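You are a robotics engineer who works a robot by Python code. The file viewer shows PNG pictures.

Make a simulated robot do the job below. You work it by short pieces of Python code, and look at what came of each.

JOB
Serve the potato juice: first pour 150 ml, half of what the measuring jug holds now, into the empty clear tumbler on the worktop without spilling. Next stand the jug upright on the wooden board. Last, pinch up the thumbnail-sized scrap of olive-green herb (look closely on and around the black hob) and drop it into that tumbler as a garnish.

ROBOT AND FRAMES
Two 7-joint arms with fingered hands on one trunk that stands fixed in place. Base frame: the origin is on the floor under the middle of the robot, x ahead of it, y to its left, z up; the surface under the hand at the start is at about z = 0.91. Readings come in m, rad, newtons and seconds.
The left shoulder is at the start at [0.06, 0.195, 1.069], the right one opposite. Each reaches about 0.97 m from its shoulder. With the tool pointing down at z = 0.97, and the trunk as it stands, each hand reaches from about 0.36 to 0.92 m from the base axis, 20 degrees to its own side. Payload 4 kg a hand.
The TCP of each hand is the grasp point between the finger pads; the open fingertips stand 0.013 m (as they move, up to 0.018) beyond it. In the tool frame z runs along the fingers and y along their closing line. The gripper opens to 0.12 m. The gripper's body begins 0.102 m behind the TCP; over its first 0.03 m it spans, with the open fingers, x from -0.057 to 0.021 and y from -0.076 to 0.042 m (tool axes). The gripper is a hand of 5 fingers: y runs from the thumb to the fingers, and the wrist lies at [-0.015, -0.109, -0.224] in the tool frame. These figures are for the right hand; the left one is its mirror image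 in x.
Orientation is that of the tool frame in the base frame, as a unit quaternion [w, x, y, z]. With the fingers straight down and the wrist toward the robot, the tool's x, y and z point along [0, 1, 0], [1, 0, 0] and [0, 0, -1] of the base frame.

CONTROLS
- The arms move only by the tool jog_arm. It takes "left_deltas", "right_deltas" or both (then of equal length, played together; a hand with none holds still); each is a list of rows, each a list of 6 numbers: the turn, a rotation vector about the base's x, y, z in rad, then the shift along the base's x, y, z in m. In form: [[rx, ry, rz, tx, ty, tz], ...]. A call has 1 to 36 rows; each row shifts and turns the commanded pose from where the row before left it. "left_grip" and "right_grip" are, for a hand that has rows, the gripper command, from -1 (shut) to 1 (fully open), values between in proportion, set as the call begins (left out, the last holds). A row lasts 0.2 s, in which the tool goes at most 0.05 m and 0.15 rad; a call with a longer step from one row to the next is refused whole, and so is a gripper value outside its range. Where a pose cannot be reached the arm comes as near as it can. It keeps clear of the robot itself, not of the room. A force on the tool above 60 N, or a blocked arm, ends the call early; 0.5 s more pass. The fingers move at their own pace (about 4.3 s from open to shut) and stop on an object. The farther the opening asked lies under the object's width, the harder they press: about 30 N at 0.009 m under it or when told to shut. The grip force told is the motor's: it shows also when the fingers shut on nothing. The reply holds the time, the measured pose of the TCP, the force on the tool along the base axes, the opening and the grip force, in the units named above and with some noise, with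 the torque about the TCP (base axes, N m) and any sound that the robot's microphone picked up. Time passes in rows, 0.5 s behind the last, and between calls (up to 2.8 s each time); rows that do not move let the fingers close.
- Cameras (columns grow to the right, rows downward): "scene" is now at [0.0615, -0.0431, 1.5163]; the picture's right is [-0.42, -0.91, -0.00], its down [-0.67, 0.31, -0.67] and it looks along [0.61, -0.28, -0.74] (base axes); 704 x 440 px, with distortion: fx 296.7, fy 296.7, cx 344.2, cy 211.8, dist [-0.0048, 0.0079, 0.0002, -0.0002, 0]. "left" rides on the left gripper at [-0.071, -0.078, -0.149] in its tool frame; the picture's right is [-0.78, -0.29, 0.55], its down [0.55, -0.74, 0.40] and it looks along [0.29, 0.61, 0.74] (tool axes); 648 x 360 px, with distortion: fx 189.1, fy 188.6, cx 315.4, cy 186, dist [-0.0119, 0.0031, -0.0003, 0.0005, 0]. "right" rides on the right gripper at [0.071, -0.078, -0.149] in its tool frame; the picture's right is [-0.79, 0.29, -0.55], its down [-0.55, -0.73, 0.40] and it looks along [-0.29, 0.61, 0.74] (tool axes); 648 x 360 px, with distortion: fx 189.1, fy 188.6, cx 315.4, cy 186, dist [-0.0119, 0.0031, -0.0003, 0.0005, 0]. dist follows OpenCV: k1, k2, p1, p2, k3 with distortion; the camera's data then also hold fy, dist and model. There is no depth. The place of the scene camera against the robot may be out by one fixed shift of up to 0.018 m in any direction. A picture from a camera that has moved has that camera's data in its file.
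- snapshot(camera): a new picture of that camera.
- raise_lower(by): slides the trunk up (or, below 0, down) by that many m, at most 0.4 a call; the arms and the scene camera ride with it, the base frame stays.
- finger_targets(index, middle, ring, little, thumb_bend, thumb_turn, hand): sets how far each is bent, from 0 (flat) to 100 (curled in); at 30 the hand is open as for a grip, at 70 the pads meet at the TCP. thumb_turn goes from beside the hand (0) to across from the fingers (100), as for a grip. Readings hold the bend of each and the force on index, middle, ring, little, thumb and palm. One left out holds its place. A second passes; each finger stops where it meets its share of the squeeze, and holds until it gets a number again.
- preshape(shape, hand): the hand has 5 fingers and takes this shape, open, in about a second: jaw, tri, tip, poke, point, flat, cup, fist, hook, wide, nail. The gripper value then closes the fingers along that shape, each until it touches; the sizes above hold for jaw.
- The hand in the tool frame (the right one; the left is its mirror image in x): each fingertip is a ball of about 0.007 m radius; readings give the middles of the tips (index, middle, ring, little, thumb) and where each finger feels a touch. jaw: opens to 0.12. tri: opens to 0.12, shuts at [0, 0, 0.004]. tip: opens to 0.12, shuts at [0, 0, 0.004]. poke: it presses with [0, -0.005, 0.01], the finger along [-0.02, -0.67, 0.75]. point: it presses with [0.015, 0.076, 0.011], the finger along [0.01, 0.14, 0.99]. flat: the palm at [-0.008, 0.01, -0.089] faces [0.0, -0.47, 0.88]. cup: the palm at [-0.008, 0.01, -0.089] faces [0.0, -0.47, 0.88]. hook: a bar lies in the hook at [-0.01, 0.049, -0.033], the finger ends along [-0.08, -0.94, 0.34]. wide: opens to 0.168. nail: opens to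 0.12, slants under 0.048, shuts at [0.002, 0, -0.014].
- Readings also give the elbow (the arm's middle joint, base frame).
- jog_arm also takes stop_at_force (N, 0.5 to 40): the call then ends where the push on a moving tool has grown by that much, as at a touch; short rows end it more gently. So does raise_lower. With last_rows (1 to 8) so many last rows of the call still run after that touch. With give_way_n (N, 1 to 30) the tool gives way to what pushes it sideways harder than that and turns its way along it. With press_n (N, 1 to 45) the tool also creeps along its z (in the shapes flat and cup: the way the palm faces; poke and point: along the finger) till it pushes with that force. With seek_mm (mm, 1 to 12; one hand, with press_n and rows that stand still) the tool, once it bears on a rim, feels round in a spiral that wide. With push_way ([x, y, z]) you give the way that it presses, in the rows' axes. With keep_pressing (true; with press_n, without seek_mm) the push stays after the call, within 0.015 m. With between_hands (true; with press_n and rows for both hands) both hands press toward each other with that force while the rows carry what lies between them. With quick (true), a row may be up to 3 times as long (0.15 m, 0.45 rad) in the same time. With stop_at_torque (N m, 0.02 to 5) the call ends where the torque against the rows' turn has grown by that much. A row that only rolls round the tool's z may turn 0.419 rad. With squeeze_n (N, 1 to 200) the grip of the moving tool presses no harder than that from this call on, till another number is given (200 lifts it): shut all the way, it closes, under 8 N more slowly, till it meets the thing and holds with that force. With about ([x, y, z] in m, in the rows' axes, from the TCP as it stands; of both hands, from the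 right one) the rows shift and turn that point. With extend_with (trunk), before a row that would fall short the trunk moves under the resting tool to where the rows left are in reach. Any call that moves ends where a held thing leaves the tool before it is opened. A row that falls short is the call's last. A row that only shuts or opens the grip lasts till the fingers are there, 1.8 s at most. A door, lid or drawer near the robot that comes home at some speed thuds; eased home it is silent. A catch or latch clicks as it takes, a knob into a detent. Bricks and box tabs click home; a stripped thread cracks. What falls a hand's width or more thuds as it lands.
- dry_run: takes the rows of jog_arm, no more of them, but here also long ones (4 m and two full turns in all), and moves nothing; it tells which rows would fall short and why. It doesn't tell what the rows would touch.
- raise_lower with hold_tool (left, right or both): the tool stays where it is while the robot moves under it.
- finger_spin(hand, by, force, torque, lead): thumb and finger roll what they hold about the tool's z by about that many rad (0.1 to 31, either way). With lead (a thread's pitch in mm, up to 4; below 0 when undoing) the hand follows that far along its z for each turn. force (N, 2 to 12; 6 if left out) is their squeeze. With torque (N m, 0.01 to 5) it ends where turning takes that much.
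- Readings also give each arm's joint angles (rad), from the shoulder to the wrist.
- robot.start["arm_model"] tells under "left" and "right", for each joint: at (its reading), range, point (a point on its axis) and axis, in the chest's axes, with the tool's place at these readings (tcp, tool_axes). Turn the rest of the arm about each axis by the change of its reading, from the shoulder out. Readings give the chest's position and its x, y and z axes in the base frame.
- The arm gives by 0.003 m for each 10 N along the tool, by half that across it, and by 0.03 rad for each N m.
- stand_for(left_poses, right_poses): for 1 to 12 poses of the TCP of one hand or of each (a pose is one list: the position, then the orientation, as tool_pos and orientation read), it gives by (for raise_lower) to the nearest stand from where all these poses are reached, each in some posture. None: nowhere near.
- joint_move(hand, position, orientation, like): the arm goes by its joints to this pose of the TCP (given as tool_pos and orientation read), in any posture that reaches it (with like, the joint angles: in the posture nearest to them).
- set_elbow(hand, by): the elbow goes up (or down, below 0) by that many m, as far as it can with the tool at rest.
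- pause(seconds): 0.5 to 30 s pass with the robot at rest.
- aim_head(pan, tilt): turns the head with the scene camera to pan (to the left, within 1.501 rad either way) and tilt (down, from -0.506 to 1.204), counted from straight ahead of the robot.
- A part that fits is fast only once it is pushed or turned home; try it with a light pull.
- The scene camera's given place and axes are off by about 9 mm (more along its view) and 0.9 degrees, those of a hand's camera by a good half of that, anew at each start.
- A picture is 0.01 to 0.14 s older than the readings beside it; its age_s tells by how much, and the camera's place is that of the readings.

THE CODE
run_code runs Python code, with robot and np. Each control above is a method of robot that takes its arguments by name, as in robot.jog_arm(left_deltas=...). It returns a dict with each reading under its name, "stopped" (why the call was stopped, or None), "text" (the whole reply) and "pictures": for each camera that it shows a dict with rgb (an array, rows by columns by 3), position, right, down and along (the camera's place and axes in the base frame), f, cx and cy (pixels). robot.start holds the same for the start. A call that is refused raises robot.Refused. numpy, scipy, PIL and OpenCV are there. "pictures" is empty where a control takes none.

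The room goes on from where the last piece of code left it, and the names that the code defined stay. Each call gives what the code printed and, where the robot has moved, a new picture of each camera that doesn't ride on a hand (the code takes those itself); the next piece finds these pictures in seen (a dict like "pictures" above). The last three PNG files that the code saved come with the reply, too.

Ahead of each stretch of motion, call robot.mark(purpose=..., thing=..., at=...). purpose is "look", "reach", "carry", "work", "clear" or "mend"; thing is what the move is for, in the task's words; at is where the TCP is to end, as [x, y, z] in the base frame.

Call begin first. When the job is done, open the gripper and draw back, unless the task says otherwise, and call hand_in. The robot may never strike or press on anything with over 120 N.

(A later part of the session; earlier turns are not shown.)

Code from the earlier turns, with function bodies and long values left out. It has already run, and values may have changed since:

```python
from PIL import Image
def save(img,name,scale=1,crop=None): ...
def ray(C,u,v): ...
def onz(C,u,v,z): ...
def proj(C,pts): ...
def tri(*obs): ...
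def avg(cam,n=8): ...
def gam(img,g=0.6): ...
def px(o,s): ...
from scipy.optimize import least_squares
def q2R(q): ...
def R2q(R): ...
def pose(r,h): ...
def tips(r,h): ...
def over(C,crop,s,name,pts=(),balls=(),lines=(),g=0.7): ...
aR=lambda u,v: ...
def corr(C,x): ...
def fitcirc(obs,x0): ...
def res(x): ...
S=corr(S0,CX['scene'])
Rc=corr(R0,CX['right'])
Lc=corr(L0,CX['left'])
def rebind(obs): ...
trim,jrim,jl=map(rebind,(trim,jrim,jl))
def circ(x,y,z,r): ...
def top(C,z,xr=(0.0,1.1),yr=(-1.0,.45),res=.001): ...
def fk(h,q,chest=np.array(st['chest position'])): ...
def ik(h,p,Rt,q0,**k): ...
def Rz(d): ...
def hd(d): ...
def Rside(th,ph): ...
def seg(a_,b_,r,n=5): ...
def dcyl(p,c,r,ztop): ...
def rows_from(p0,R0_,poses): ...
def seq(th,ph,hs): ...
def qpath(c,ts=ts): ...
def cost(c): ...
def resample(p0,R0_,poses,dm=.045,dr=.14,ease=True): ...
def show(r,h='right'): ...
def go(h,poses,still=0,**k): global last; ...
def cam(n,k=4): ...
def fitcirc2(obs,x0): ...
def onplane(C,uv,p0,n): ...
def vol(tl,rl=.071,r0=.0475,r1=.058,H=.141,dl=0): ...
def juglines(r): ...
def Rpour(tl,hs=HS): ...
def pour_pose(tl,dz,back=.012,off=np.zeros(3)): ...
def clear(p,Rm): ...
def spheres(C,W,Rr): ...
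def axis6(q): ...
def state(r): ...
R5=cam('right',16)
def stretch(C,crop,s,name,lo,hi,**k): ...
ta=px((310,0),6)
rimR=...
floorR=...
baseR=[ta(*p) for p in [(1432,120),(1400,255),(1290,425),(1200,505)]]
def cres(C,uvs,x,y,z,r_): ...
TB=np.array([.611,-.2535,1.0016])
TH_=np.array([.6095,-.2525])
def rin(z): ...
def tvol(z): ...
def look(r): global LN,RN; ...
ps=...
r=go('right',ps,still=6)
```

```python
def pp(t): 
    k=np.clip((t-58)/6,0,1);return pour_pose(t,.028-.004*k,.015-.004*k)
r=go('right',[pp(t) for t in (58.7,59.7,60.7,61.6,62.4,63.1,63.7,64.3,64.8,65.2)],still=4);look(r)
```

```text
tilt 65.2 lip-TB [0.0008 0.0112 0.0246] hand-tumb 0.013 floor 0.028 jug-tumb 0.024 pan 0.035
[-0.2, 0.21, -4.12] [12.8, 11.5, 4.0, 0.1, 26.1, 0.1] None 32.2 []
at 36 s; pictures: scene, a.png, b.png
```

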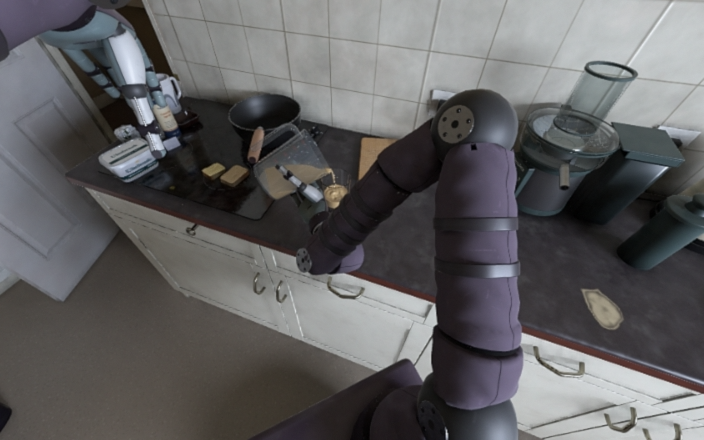

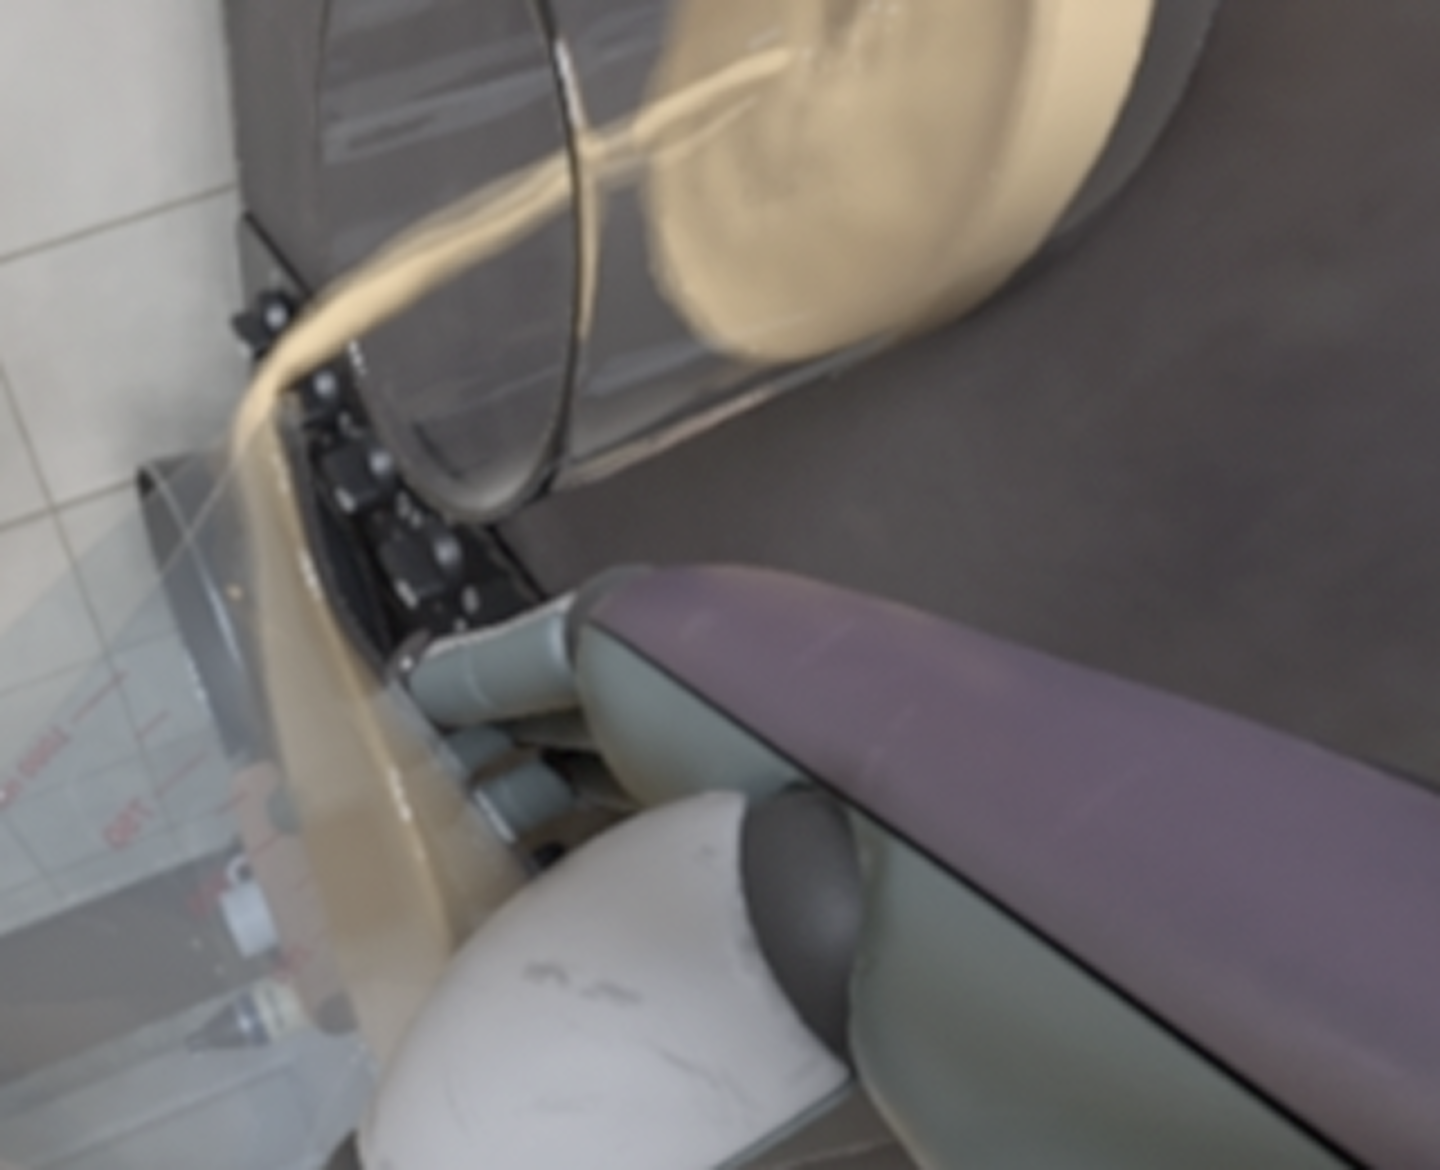

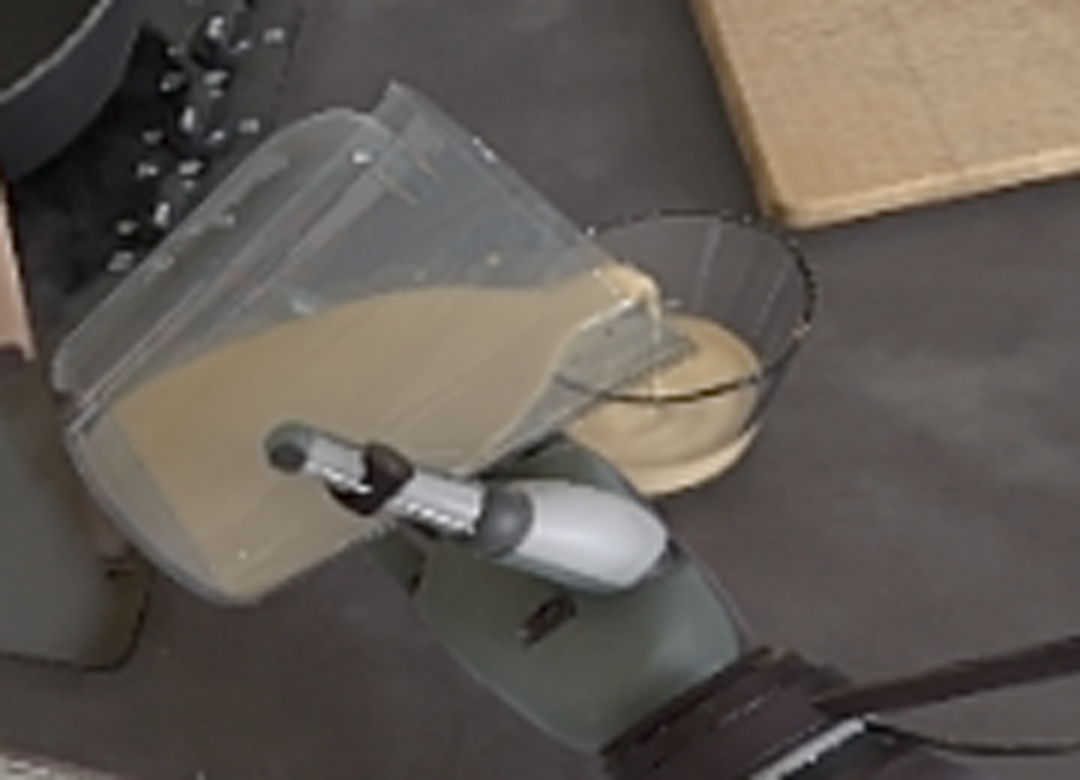

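```python
from scipy.ndimage import map_coordinates
def level(C,cen=TH_,angs=np.arange(-50,61,10)):
    im=C['rgb'].astype(float);B=im[...,0]-im[...,2]
    d=cen-C['position'][:2];a0=np.degrees(np.arctan2(d[1],d[0]));zs=np.arange(.921,1.0,.0004);out=[]
    for a_ in angs:
        e=hd(a0+a_);uv=proj(C,np.stack([cen[0]+rin(zs)*e[0],cen[1]+rin(zs)*e[1],zs],1))
        if uv[:,1].min()<1: continue
        v=map_coordinates(B,[uv[:,1],uv[:,0]],order=1);th=(np.median(v[:12])+4)/2
        i=np.argmax(v<th);out.append(zs[i])
    return np.median(out),np.array(out)
def meas():
    global RN
    RN=cam('right',1);z,o=level(RN);print('level %.4f vol %.0f'%(z,tvol(z)),o);return z
z=meas()
over(RN,(260,0,580,260),4.5,'a.png',lines=[circ(*TH_,z,rin(z)),circ(*TH_,1.0016,.0385),circ(*TH_,.921,.031)]);
```

```text
level 0.9546 vol 111 [0.957  0.9554 0.9546 0.9546 0.9546 0.957  0.9586 0.9506 0.9506 0.9498]
at 39 s; pictures: a.png
```

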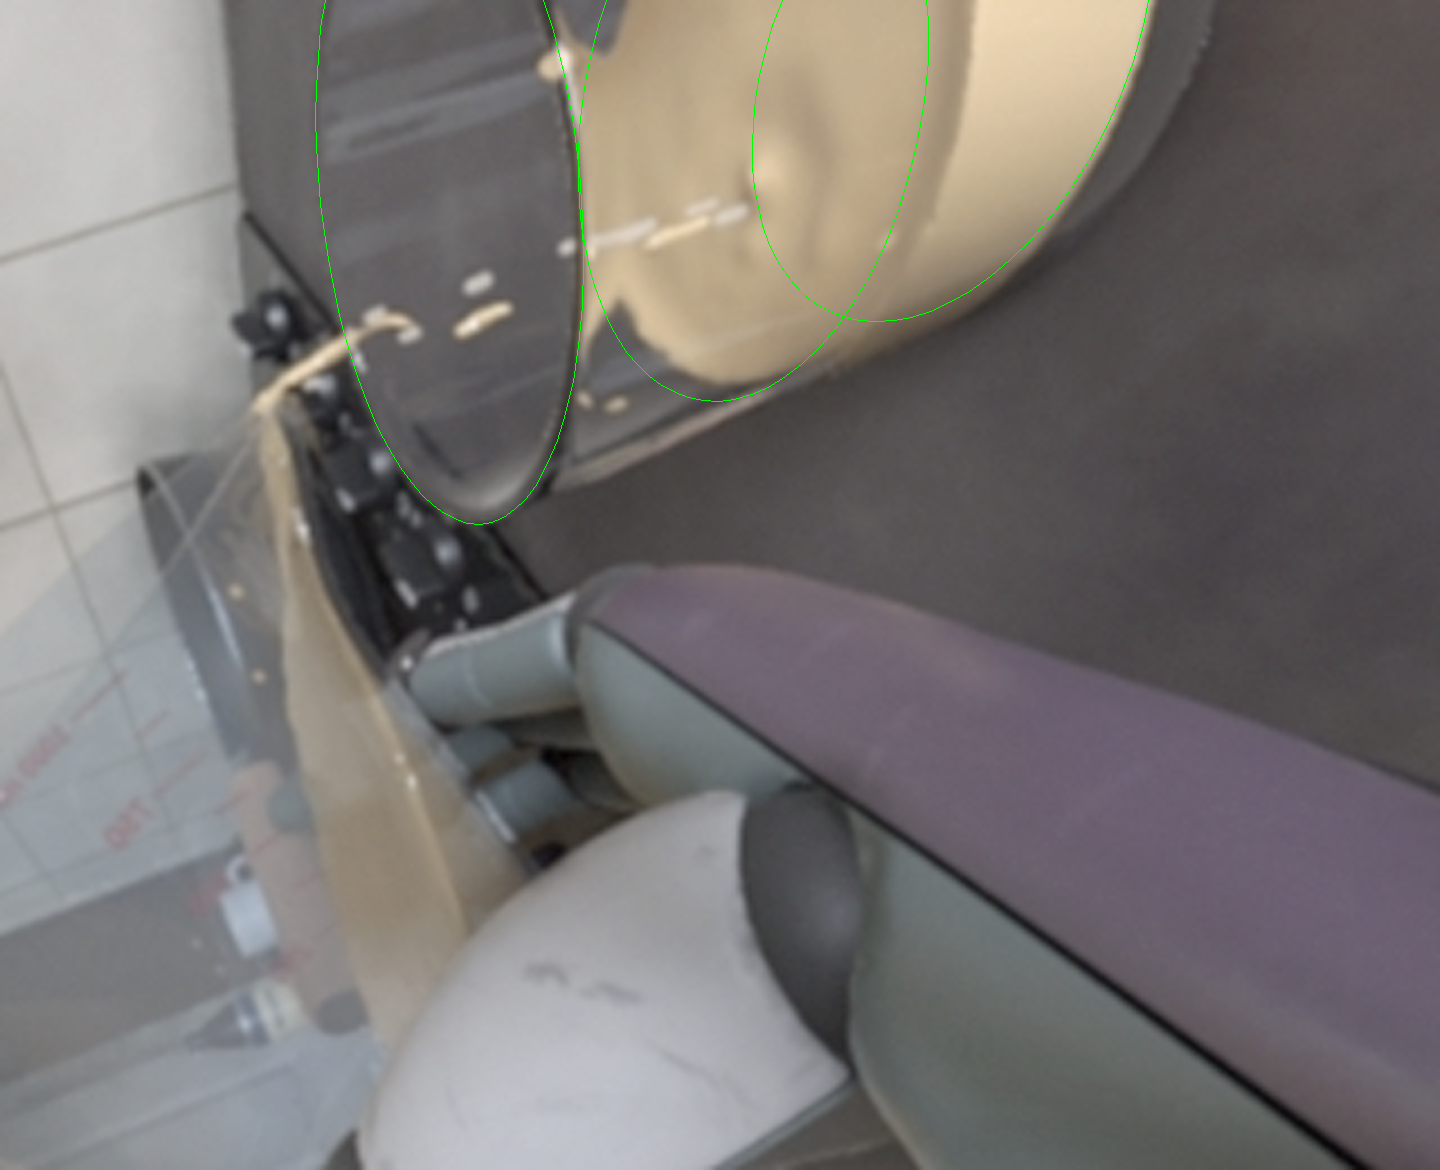

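```python
r=robot.pause(seconds=2);print({k:v for k,v in r.items() if 'force' in k and 'right' in k})
from scipy.ndimage import gaussian_filter1d
def level_near(C,cen=TH_,angs=np.arange(-30,31,6)):
    im=C['rgb'].astype(float);B=im[...,0]
    d=C['position'][:2]-cen;a0=np.degrees(np.arctan2(d[1],d[0]));zs=np.arange(.912,.99,.0002);out=[]
    for a_ in angs:
        e=hd(a0+a_);uv=proj(C,np.stack([cen[0]+rin(zs)*e[0],cen[1]+rin(zs)*e[1],zs],1))
        v=gaussian_filter1d(map_coordinates(B,[uv[:,1],uv[:,0]],order=1,mode='nearest'),2,order=1);v[uv[:,1]<1]=0
        m=(zs>.935)&(zs<.98)
        out.append((zs[m][np.argmin(v[m])],zs[np.argmax(v*(zs<.93))]))
    return np.median(np.array(out)[:,0]),np.array(out).T
def meas():
    global RN
    RN=cam('right',1);z,o=level_near(RN);zf,of=level(RN);print('near level %.4f vol %.0f; far %.4f'%(z,tvol(z),zf));print(o)
    over(RN,(260,0,580,200),4.5,'a.png',lines=[circ(*TH_,z,rin(z)),circ(*TH_,1.0016,.0385),circ(*TH_,.921,.031)]);return z
z=meas()
```

```text
{'right_force': [0.3, -0.4, -3.5], 'right_mean force': [-0.03, -0.07, -3.53], 'right_grip_force': 23.5, 'right_finger forces': [13.0, 11.8, 3.8, 0.0, 26.4, 0.1]}
near level 0.9500 vol 94; far 0.9546
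[[0.9502 0.9506 0.9508 0.9498 0.95   0.9498 0.9498 0.9572 0.9796 0.9352 0.9352]
 [0.9194 0.9194 0.92   0.92   0.9202 0.9204 0.912  0.912  0.912  0.912  0.912 ]]
at 45 s; pictures: scene, a.png
```

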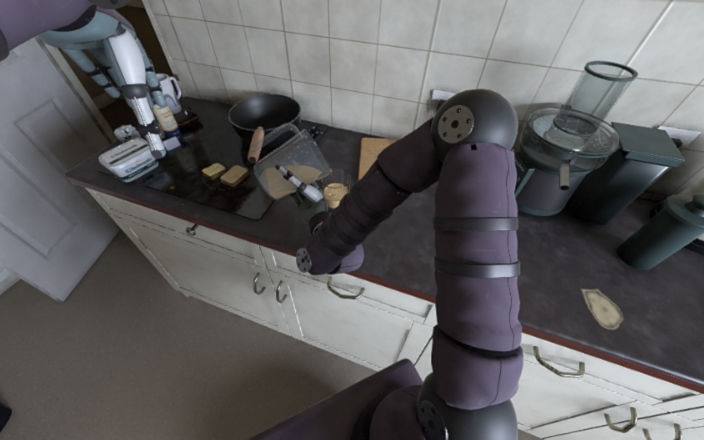

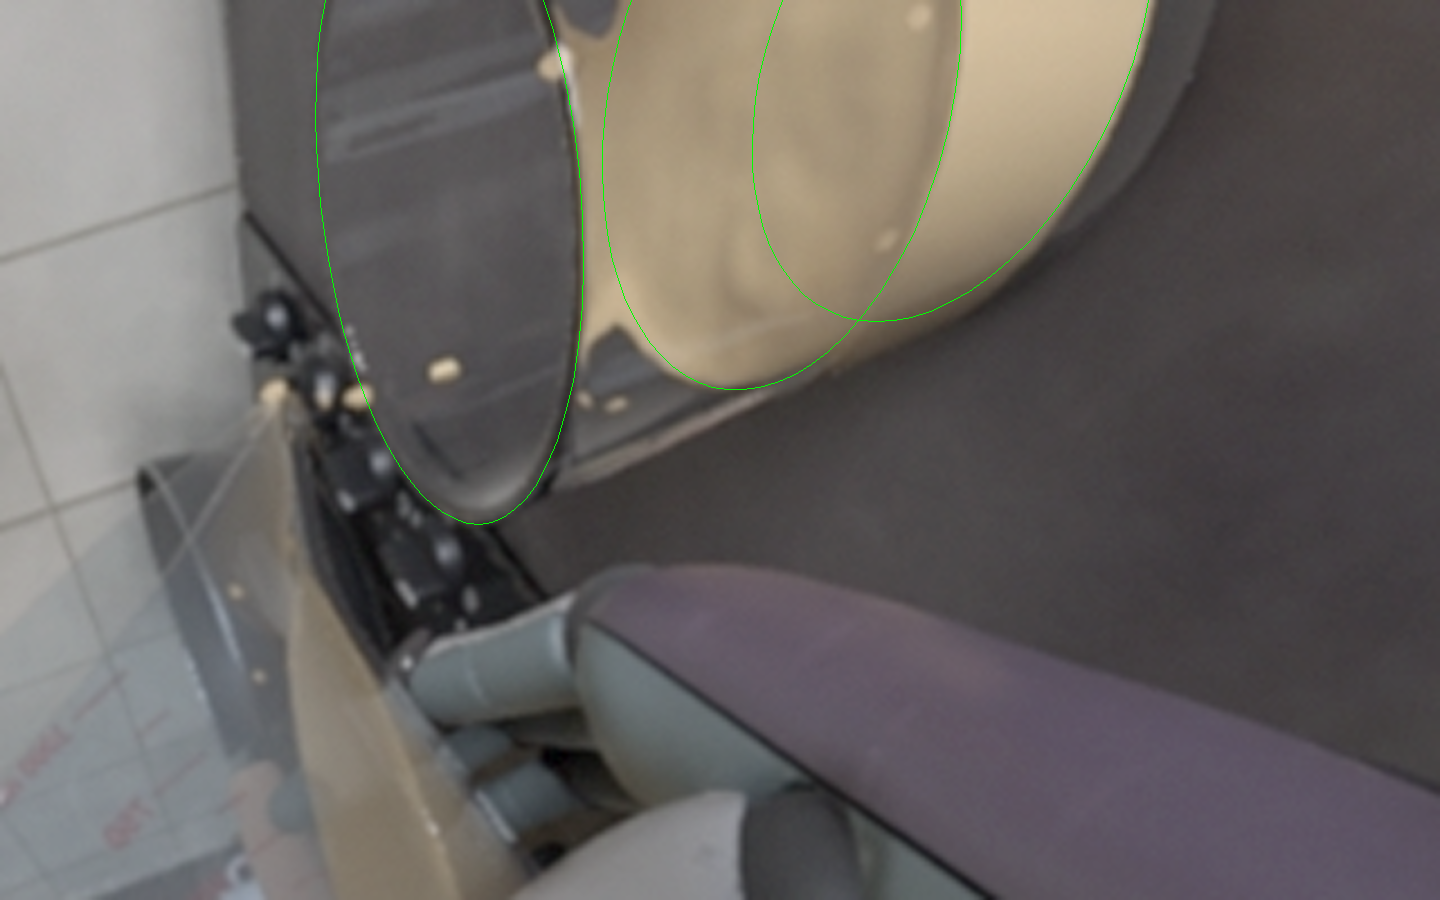

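```python
r=go('right',[pp(t) for t in (65.7,66.3,66.9,67.4,67.8)],still=16);state(r);print(r['right_mean force'])
def level_near_(C): return level_near(C,angs=np.arange(-48,-5,6))
def meas():
    global RN
    RN=cam('right',1);z,o=level_near_(RN);print('near level %.4f vol %.0f'%(z,tvol(z)));print(o)
    over(RN,(260,0,580,200),4.5,'a.png',lines=[circ(*TH_,z,rin(z)),circ(*TH_,1.0016,.0385),circ(*TH_,.921,.031)]);return z
z=meas()
```

```text
tilt 67.7 lip-TB [-0.0001  0.0115  0.0255] hand-tumb 0.015 floor 0.032 jug-tumb 0.026 pan 0.037
[0.03, -0.04, -3.52]
near level 0.9576 vol 121
[[0.9792 0.9528 0.9778 0.957  0.9572 0.9574 0.9578 0.9584]
 [0.9164 0.9174 0.918  0.9186 0.9186 0.9192 0.9194 0.9214]]
at 54 s; pictures: scene, a.png
```

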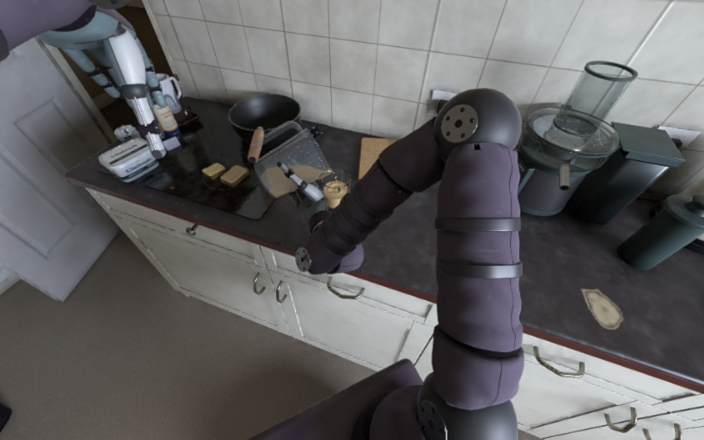

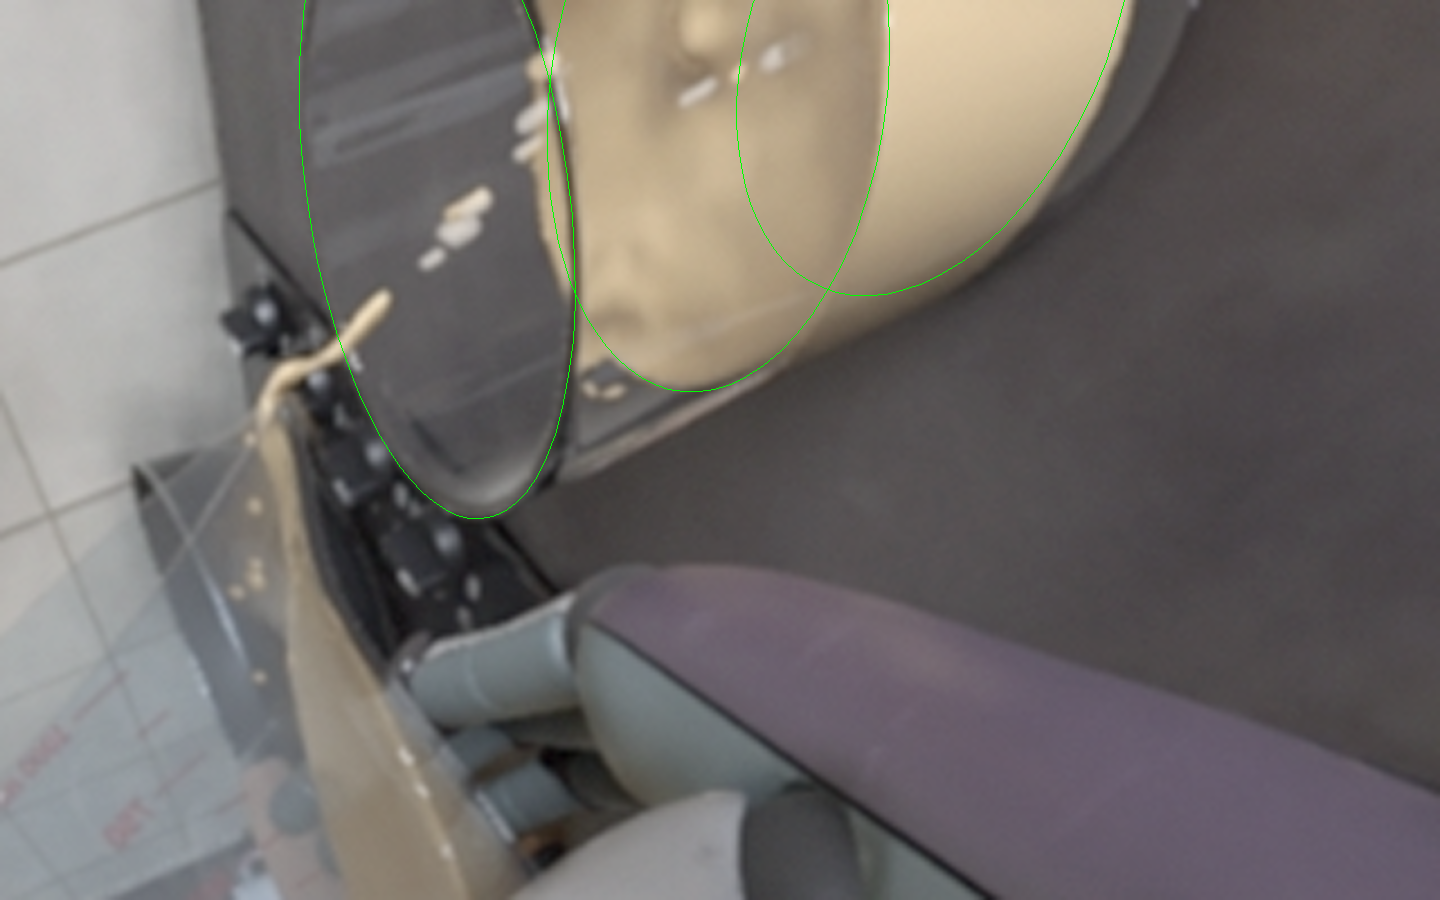

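```python
z=meas()
LN=cam('left',1);SN=cam('scene',1)
i1=over(LN,(455,115,525,185),11,None,lines=[circ(.6139,-.2505,z,rin(z))]);i2=over(SN,(300,155,370,225),11,None,lines=[circ(.6139,-.252,z,rin(z))])
Image.fromarray(np.hstack([i1,i2])).save('b.png')
```

```text
near level 0.9731 vol 180
[[0.98   0.9728 0.9762 0.959  0.9734 0.9752 0.9588 0.9588]
 [0.916  0.9176 0.9178 0.9186 0.9186 0.9192 0.9192 0.9214]]
at 58 s; pictures: a.png, b.png
```

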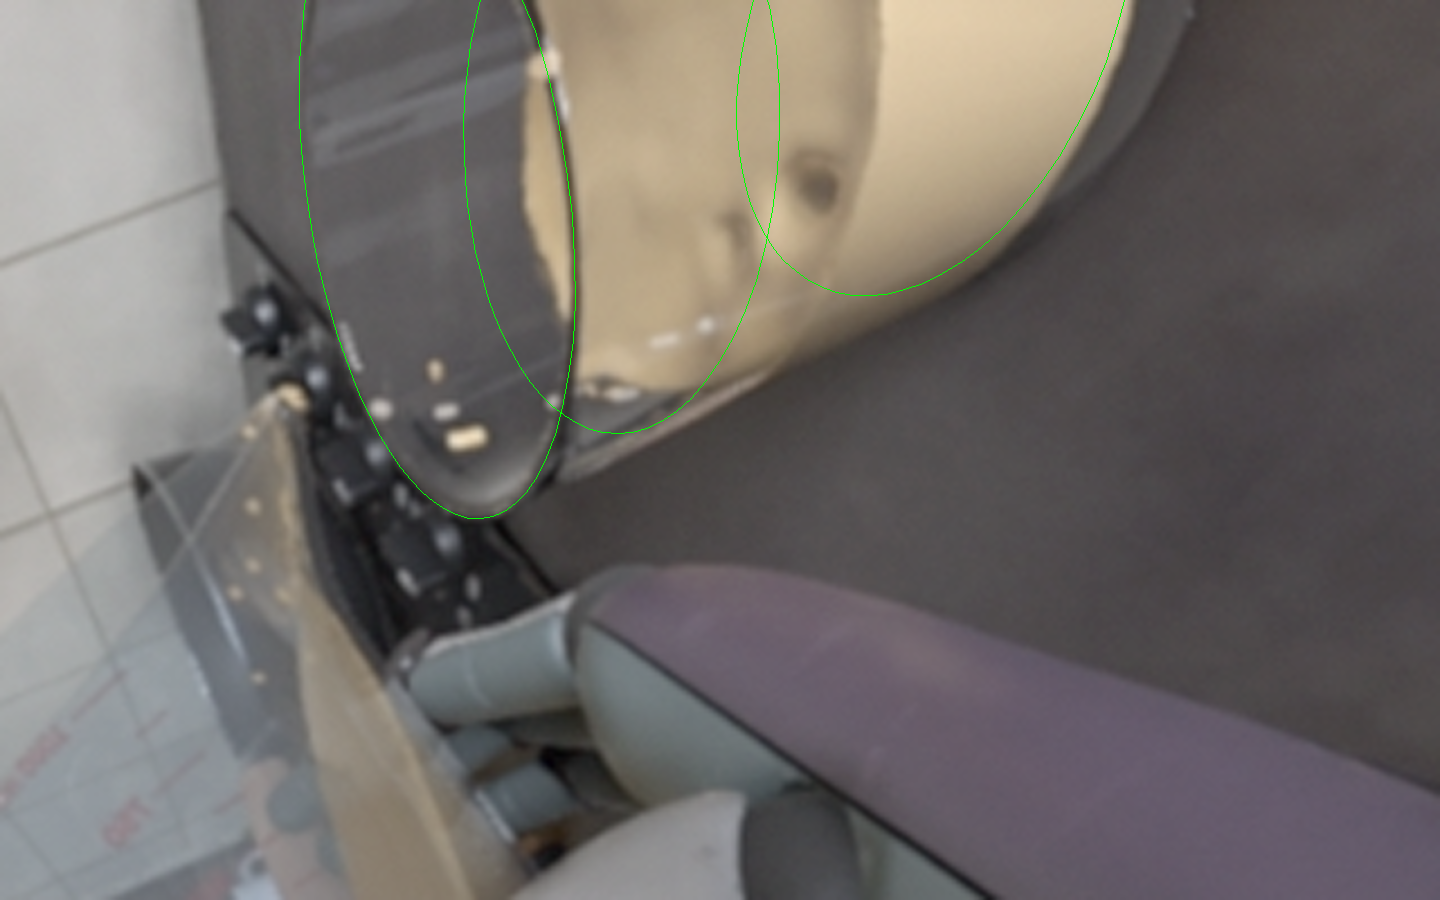

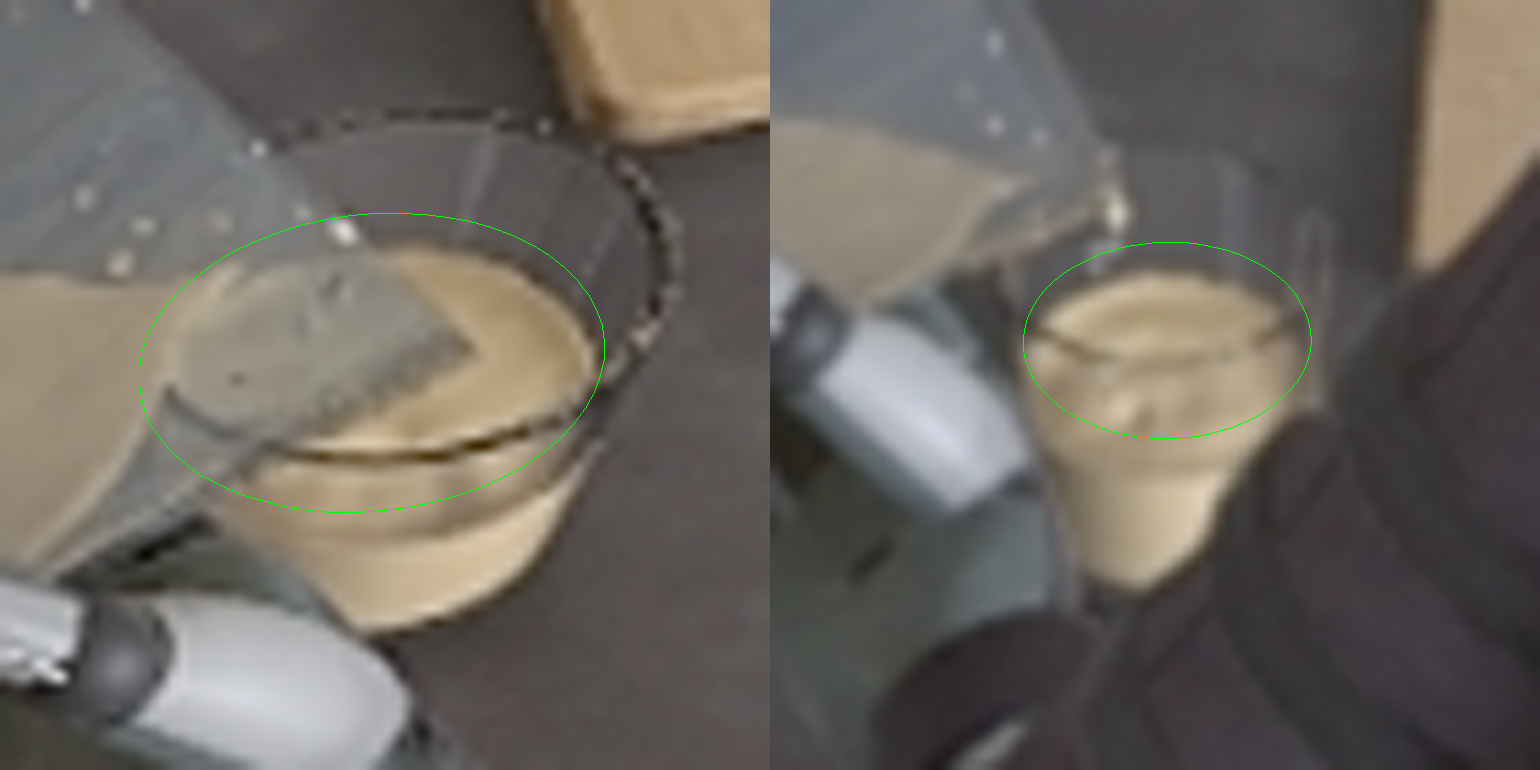

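```python
la=px((455,115),11);sa=lambda u,v:px((300,155),11)(u-770,v);ra=px((260,0),4.5)
for C,cen,uv in [(LN,(.6139,-.2505),[la(*p) for p in [(400,247),(500,272),(591,375),(400,543),(500,510),(300,540),(163,370)]]),(SN,(.6139,-.252),[sa(*p) for p in [(1165,272),(1033,365),(1296,365),(1165,475),(1080,293),(1255,295)]]),(RN,TH_,[ra(*p) for p in [(882,30),(872,150),(835,265),(760,365),(690,393),(620,378),(560,310),(530,220),(522,130)]])]:
    so=least_squares(lambda x:cres(C,uv,*cen,x[0],x[1]),[.96,.034],x_scale=.01);print(so.x,np.abs(so.fun).max())
for C,cen,uv in [(LN,(.6139,-.2505),[la(*p) for p in [(370,634),(450,617),(520,575)]]),(SN,(.6139,-.252),[sa(*p) for p in [(1150,592),(1100,578)]]),(RN,TH_,[ra(*p) for p in [(1133,10),(1095,120),(1030,215),(970,268)]])]:
    so=least_squares(lambda x:cres(C,uv,*cen,x[0],.031),[.92],x_scale=.01);print('floor',so.x,np.abs(so.fun).max())
RN=cam('right',2);over(RN,(330,0,560,140),6.5,'a.png',lines=[circ(*TH_,.959,rin(.959)),circ(*TH_,.92,.031)]);
```

```text
[0.9595 0.035 ] 1.4568452803645322
[0.9625 0.0342] 0.9174572178806356
[0.9602 0.035 ] 2.3365269194564875
floor [0.9044] 2.218139580923072
floor [0.9142] 0.03708421435475469
floor [0.9183] 1.6942778756981953
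at 61 s; pictures: a.png
```

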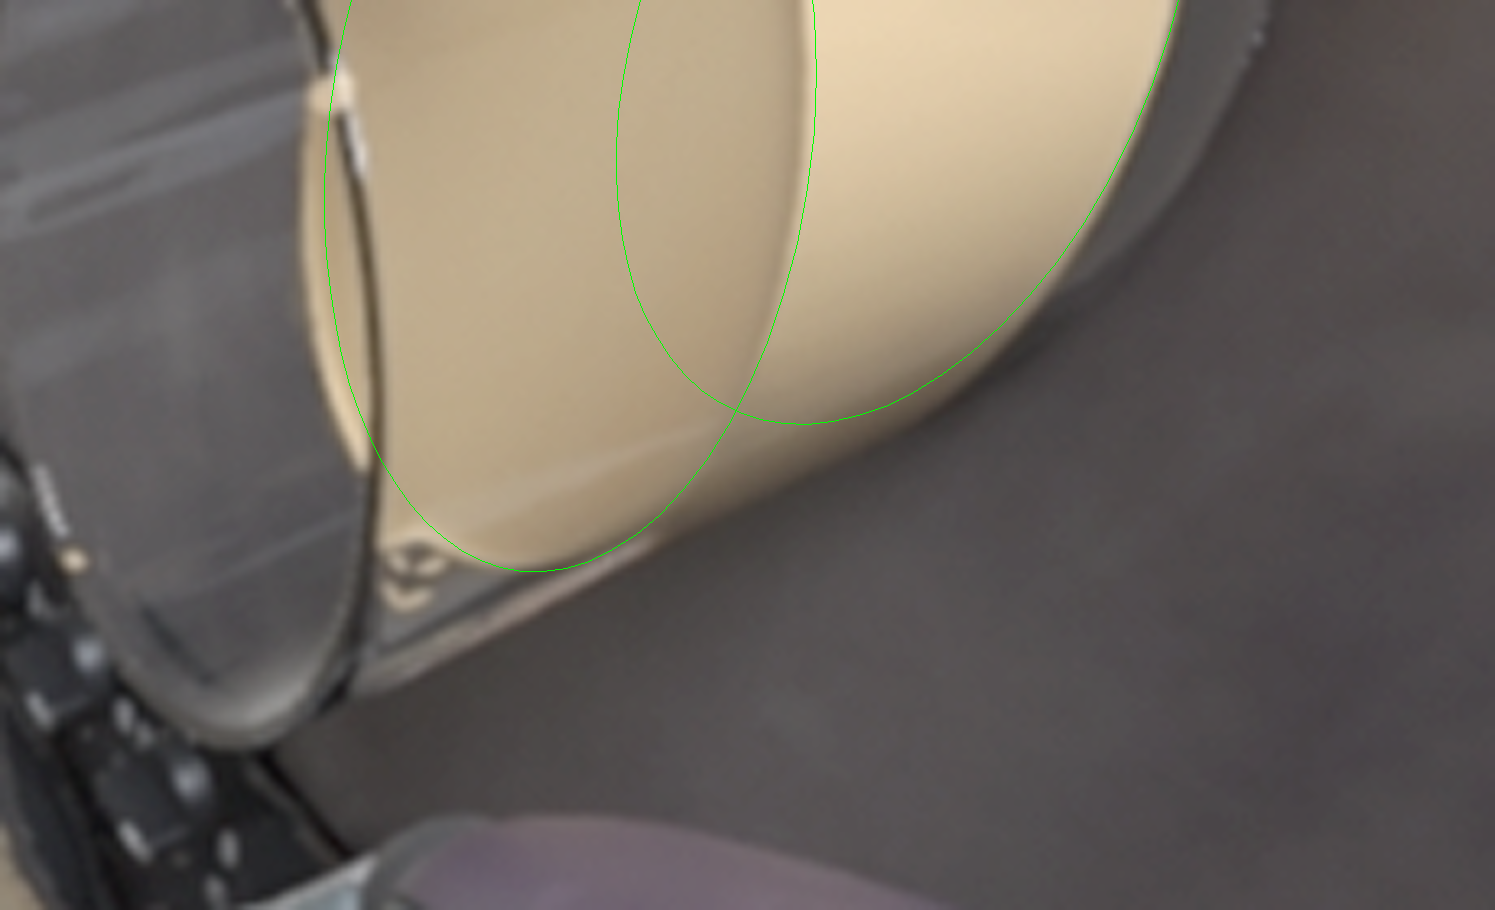

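```python
def rin(z): return .0325+.005*(z-.921)/.0806
def tvol(ze): z=ze-.0015;h=z-.921;return np.pi*h/3*(rin(z)**2+rin(z)*.0325+.0325**2)*1e6
def edges(C,cen=TH_):
    im=C['rgb'].astype(float);d=C['position'][:2]-cen;a0=np.degrees(np.arctan2(d[1],d[0]));zs=np.arange(.955,.972,.0002);res_=[]
    for angs,B in ((np.arange(-30,-9,4),im[...,0]),(180+np.arange(-10,31,8),im[...,0]-im[...,2])):
        acc=0
        for a_ in angs:
            e=hd(a0+a_);uv=proj(C,np.stack([cen[0]+rin(zs)*e[0],cen[1]+rin(zs)*e[1],zs],1))
            acc=acc+map_coordinates(B,[uv[:,1],uv[:,0]],order=1,mode='nearest')
        res_.append(zs[np.argmin(gaussian_filter1d(acc,3,order=1,mode='nearest'))])
    return np.array(res_)
e0=edges(RN);print('before',e0,tvol(e0.mean()))
r=go('right',[pp(t) for t in (68.3,68.7,69.0)],still=20);state(r);print(r['right_mean force'])
RN=cam('right',1);e=edges(RN);print(e,tvol(e.mean()))
over(RN,(280,0,560,160),5.5,'a.png',lines=[circ(*TH_,.9648,rin(.9648))]);
```

```text
before [0.9606 0.9618] 138.1382209611128
tilt 69.1 lip-TB [0.0007 0.0121 0.0244] hand-tumb 0.016 floor 0.031 jug-tumb 0.026 pan 0.036
[-0.14, -0.15, -3.12]
[0.9644 0.9654] 152.39016248175332
at 67 s; pictures: scene, a.png
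```

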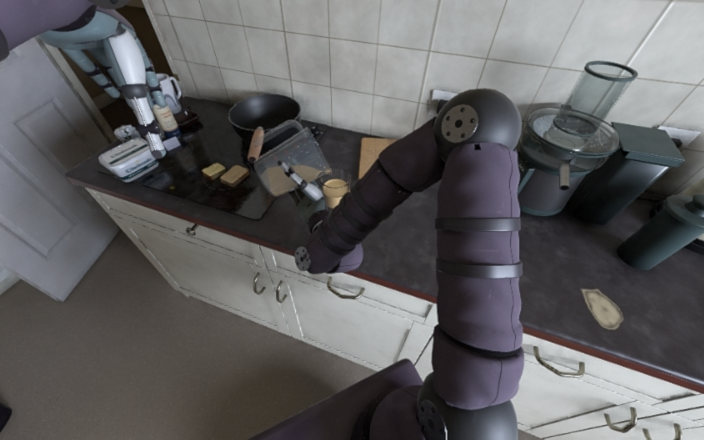

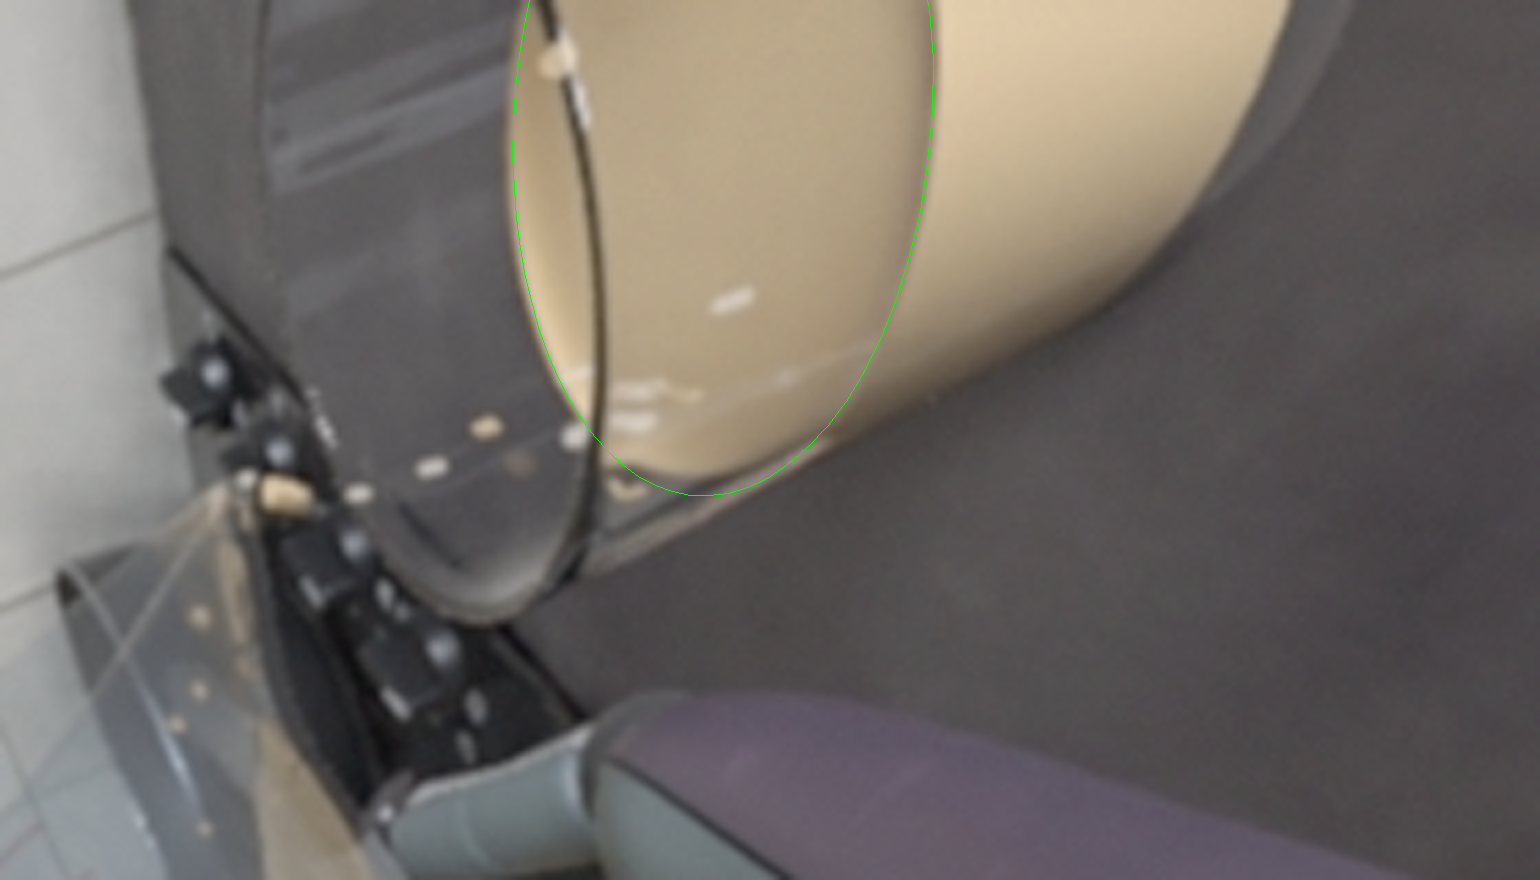

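```python
ps=[pp(t) for t in (68,66,63.5,60.5)]+[pour_pose(57,.030,.016),pour_pose(53.5,.034,.018),pour_pose(51,.037,.020),pour_pose(50,.039,.020)]
r=go('right',ps,still=7);state(r);print(r['right_mean force'])
RN=cam('right',2);e=edges(RN);print(e,tvol(e.mean()))
over(RN,(130,0,600,330),3.2,'a.png',lines=[circ(*TH_,.9648,rin(.9648))]+juglines(r)[:1]);
```

```text
tilt 50.3 lip-TB [0.0005 0.0203 0.0382] hand-tumb 0.016 floor 0.034 jug-tumb 0.030 pan 0.036
[-0.11, 0.09, -2.9]
[0.9656 0.9668] 157.44204054647608
at 73 s; pictures: scene, a.png
```

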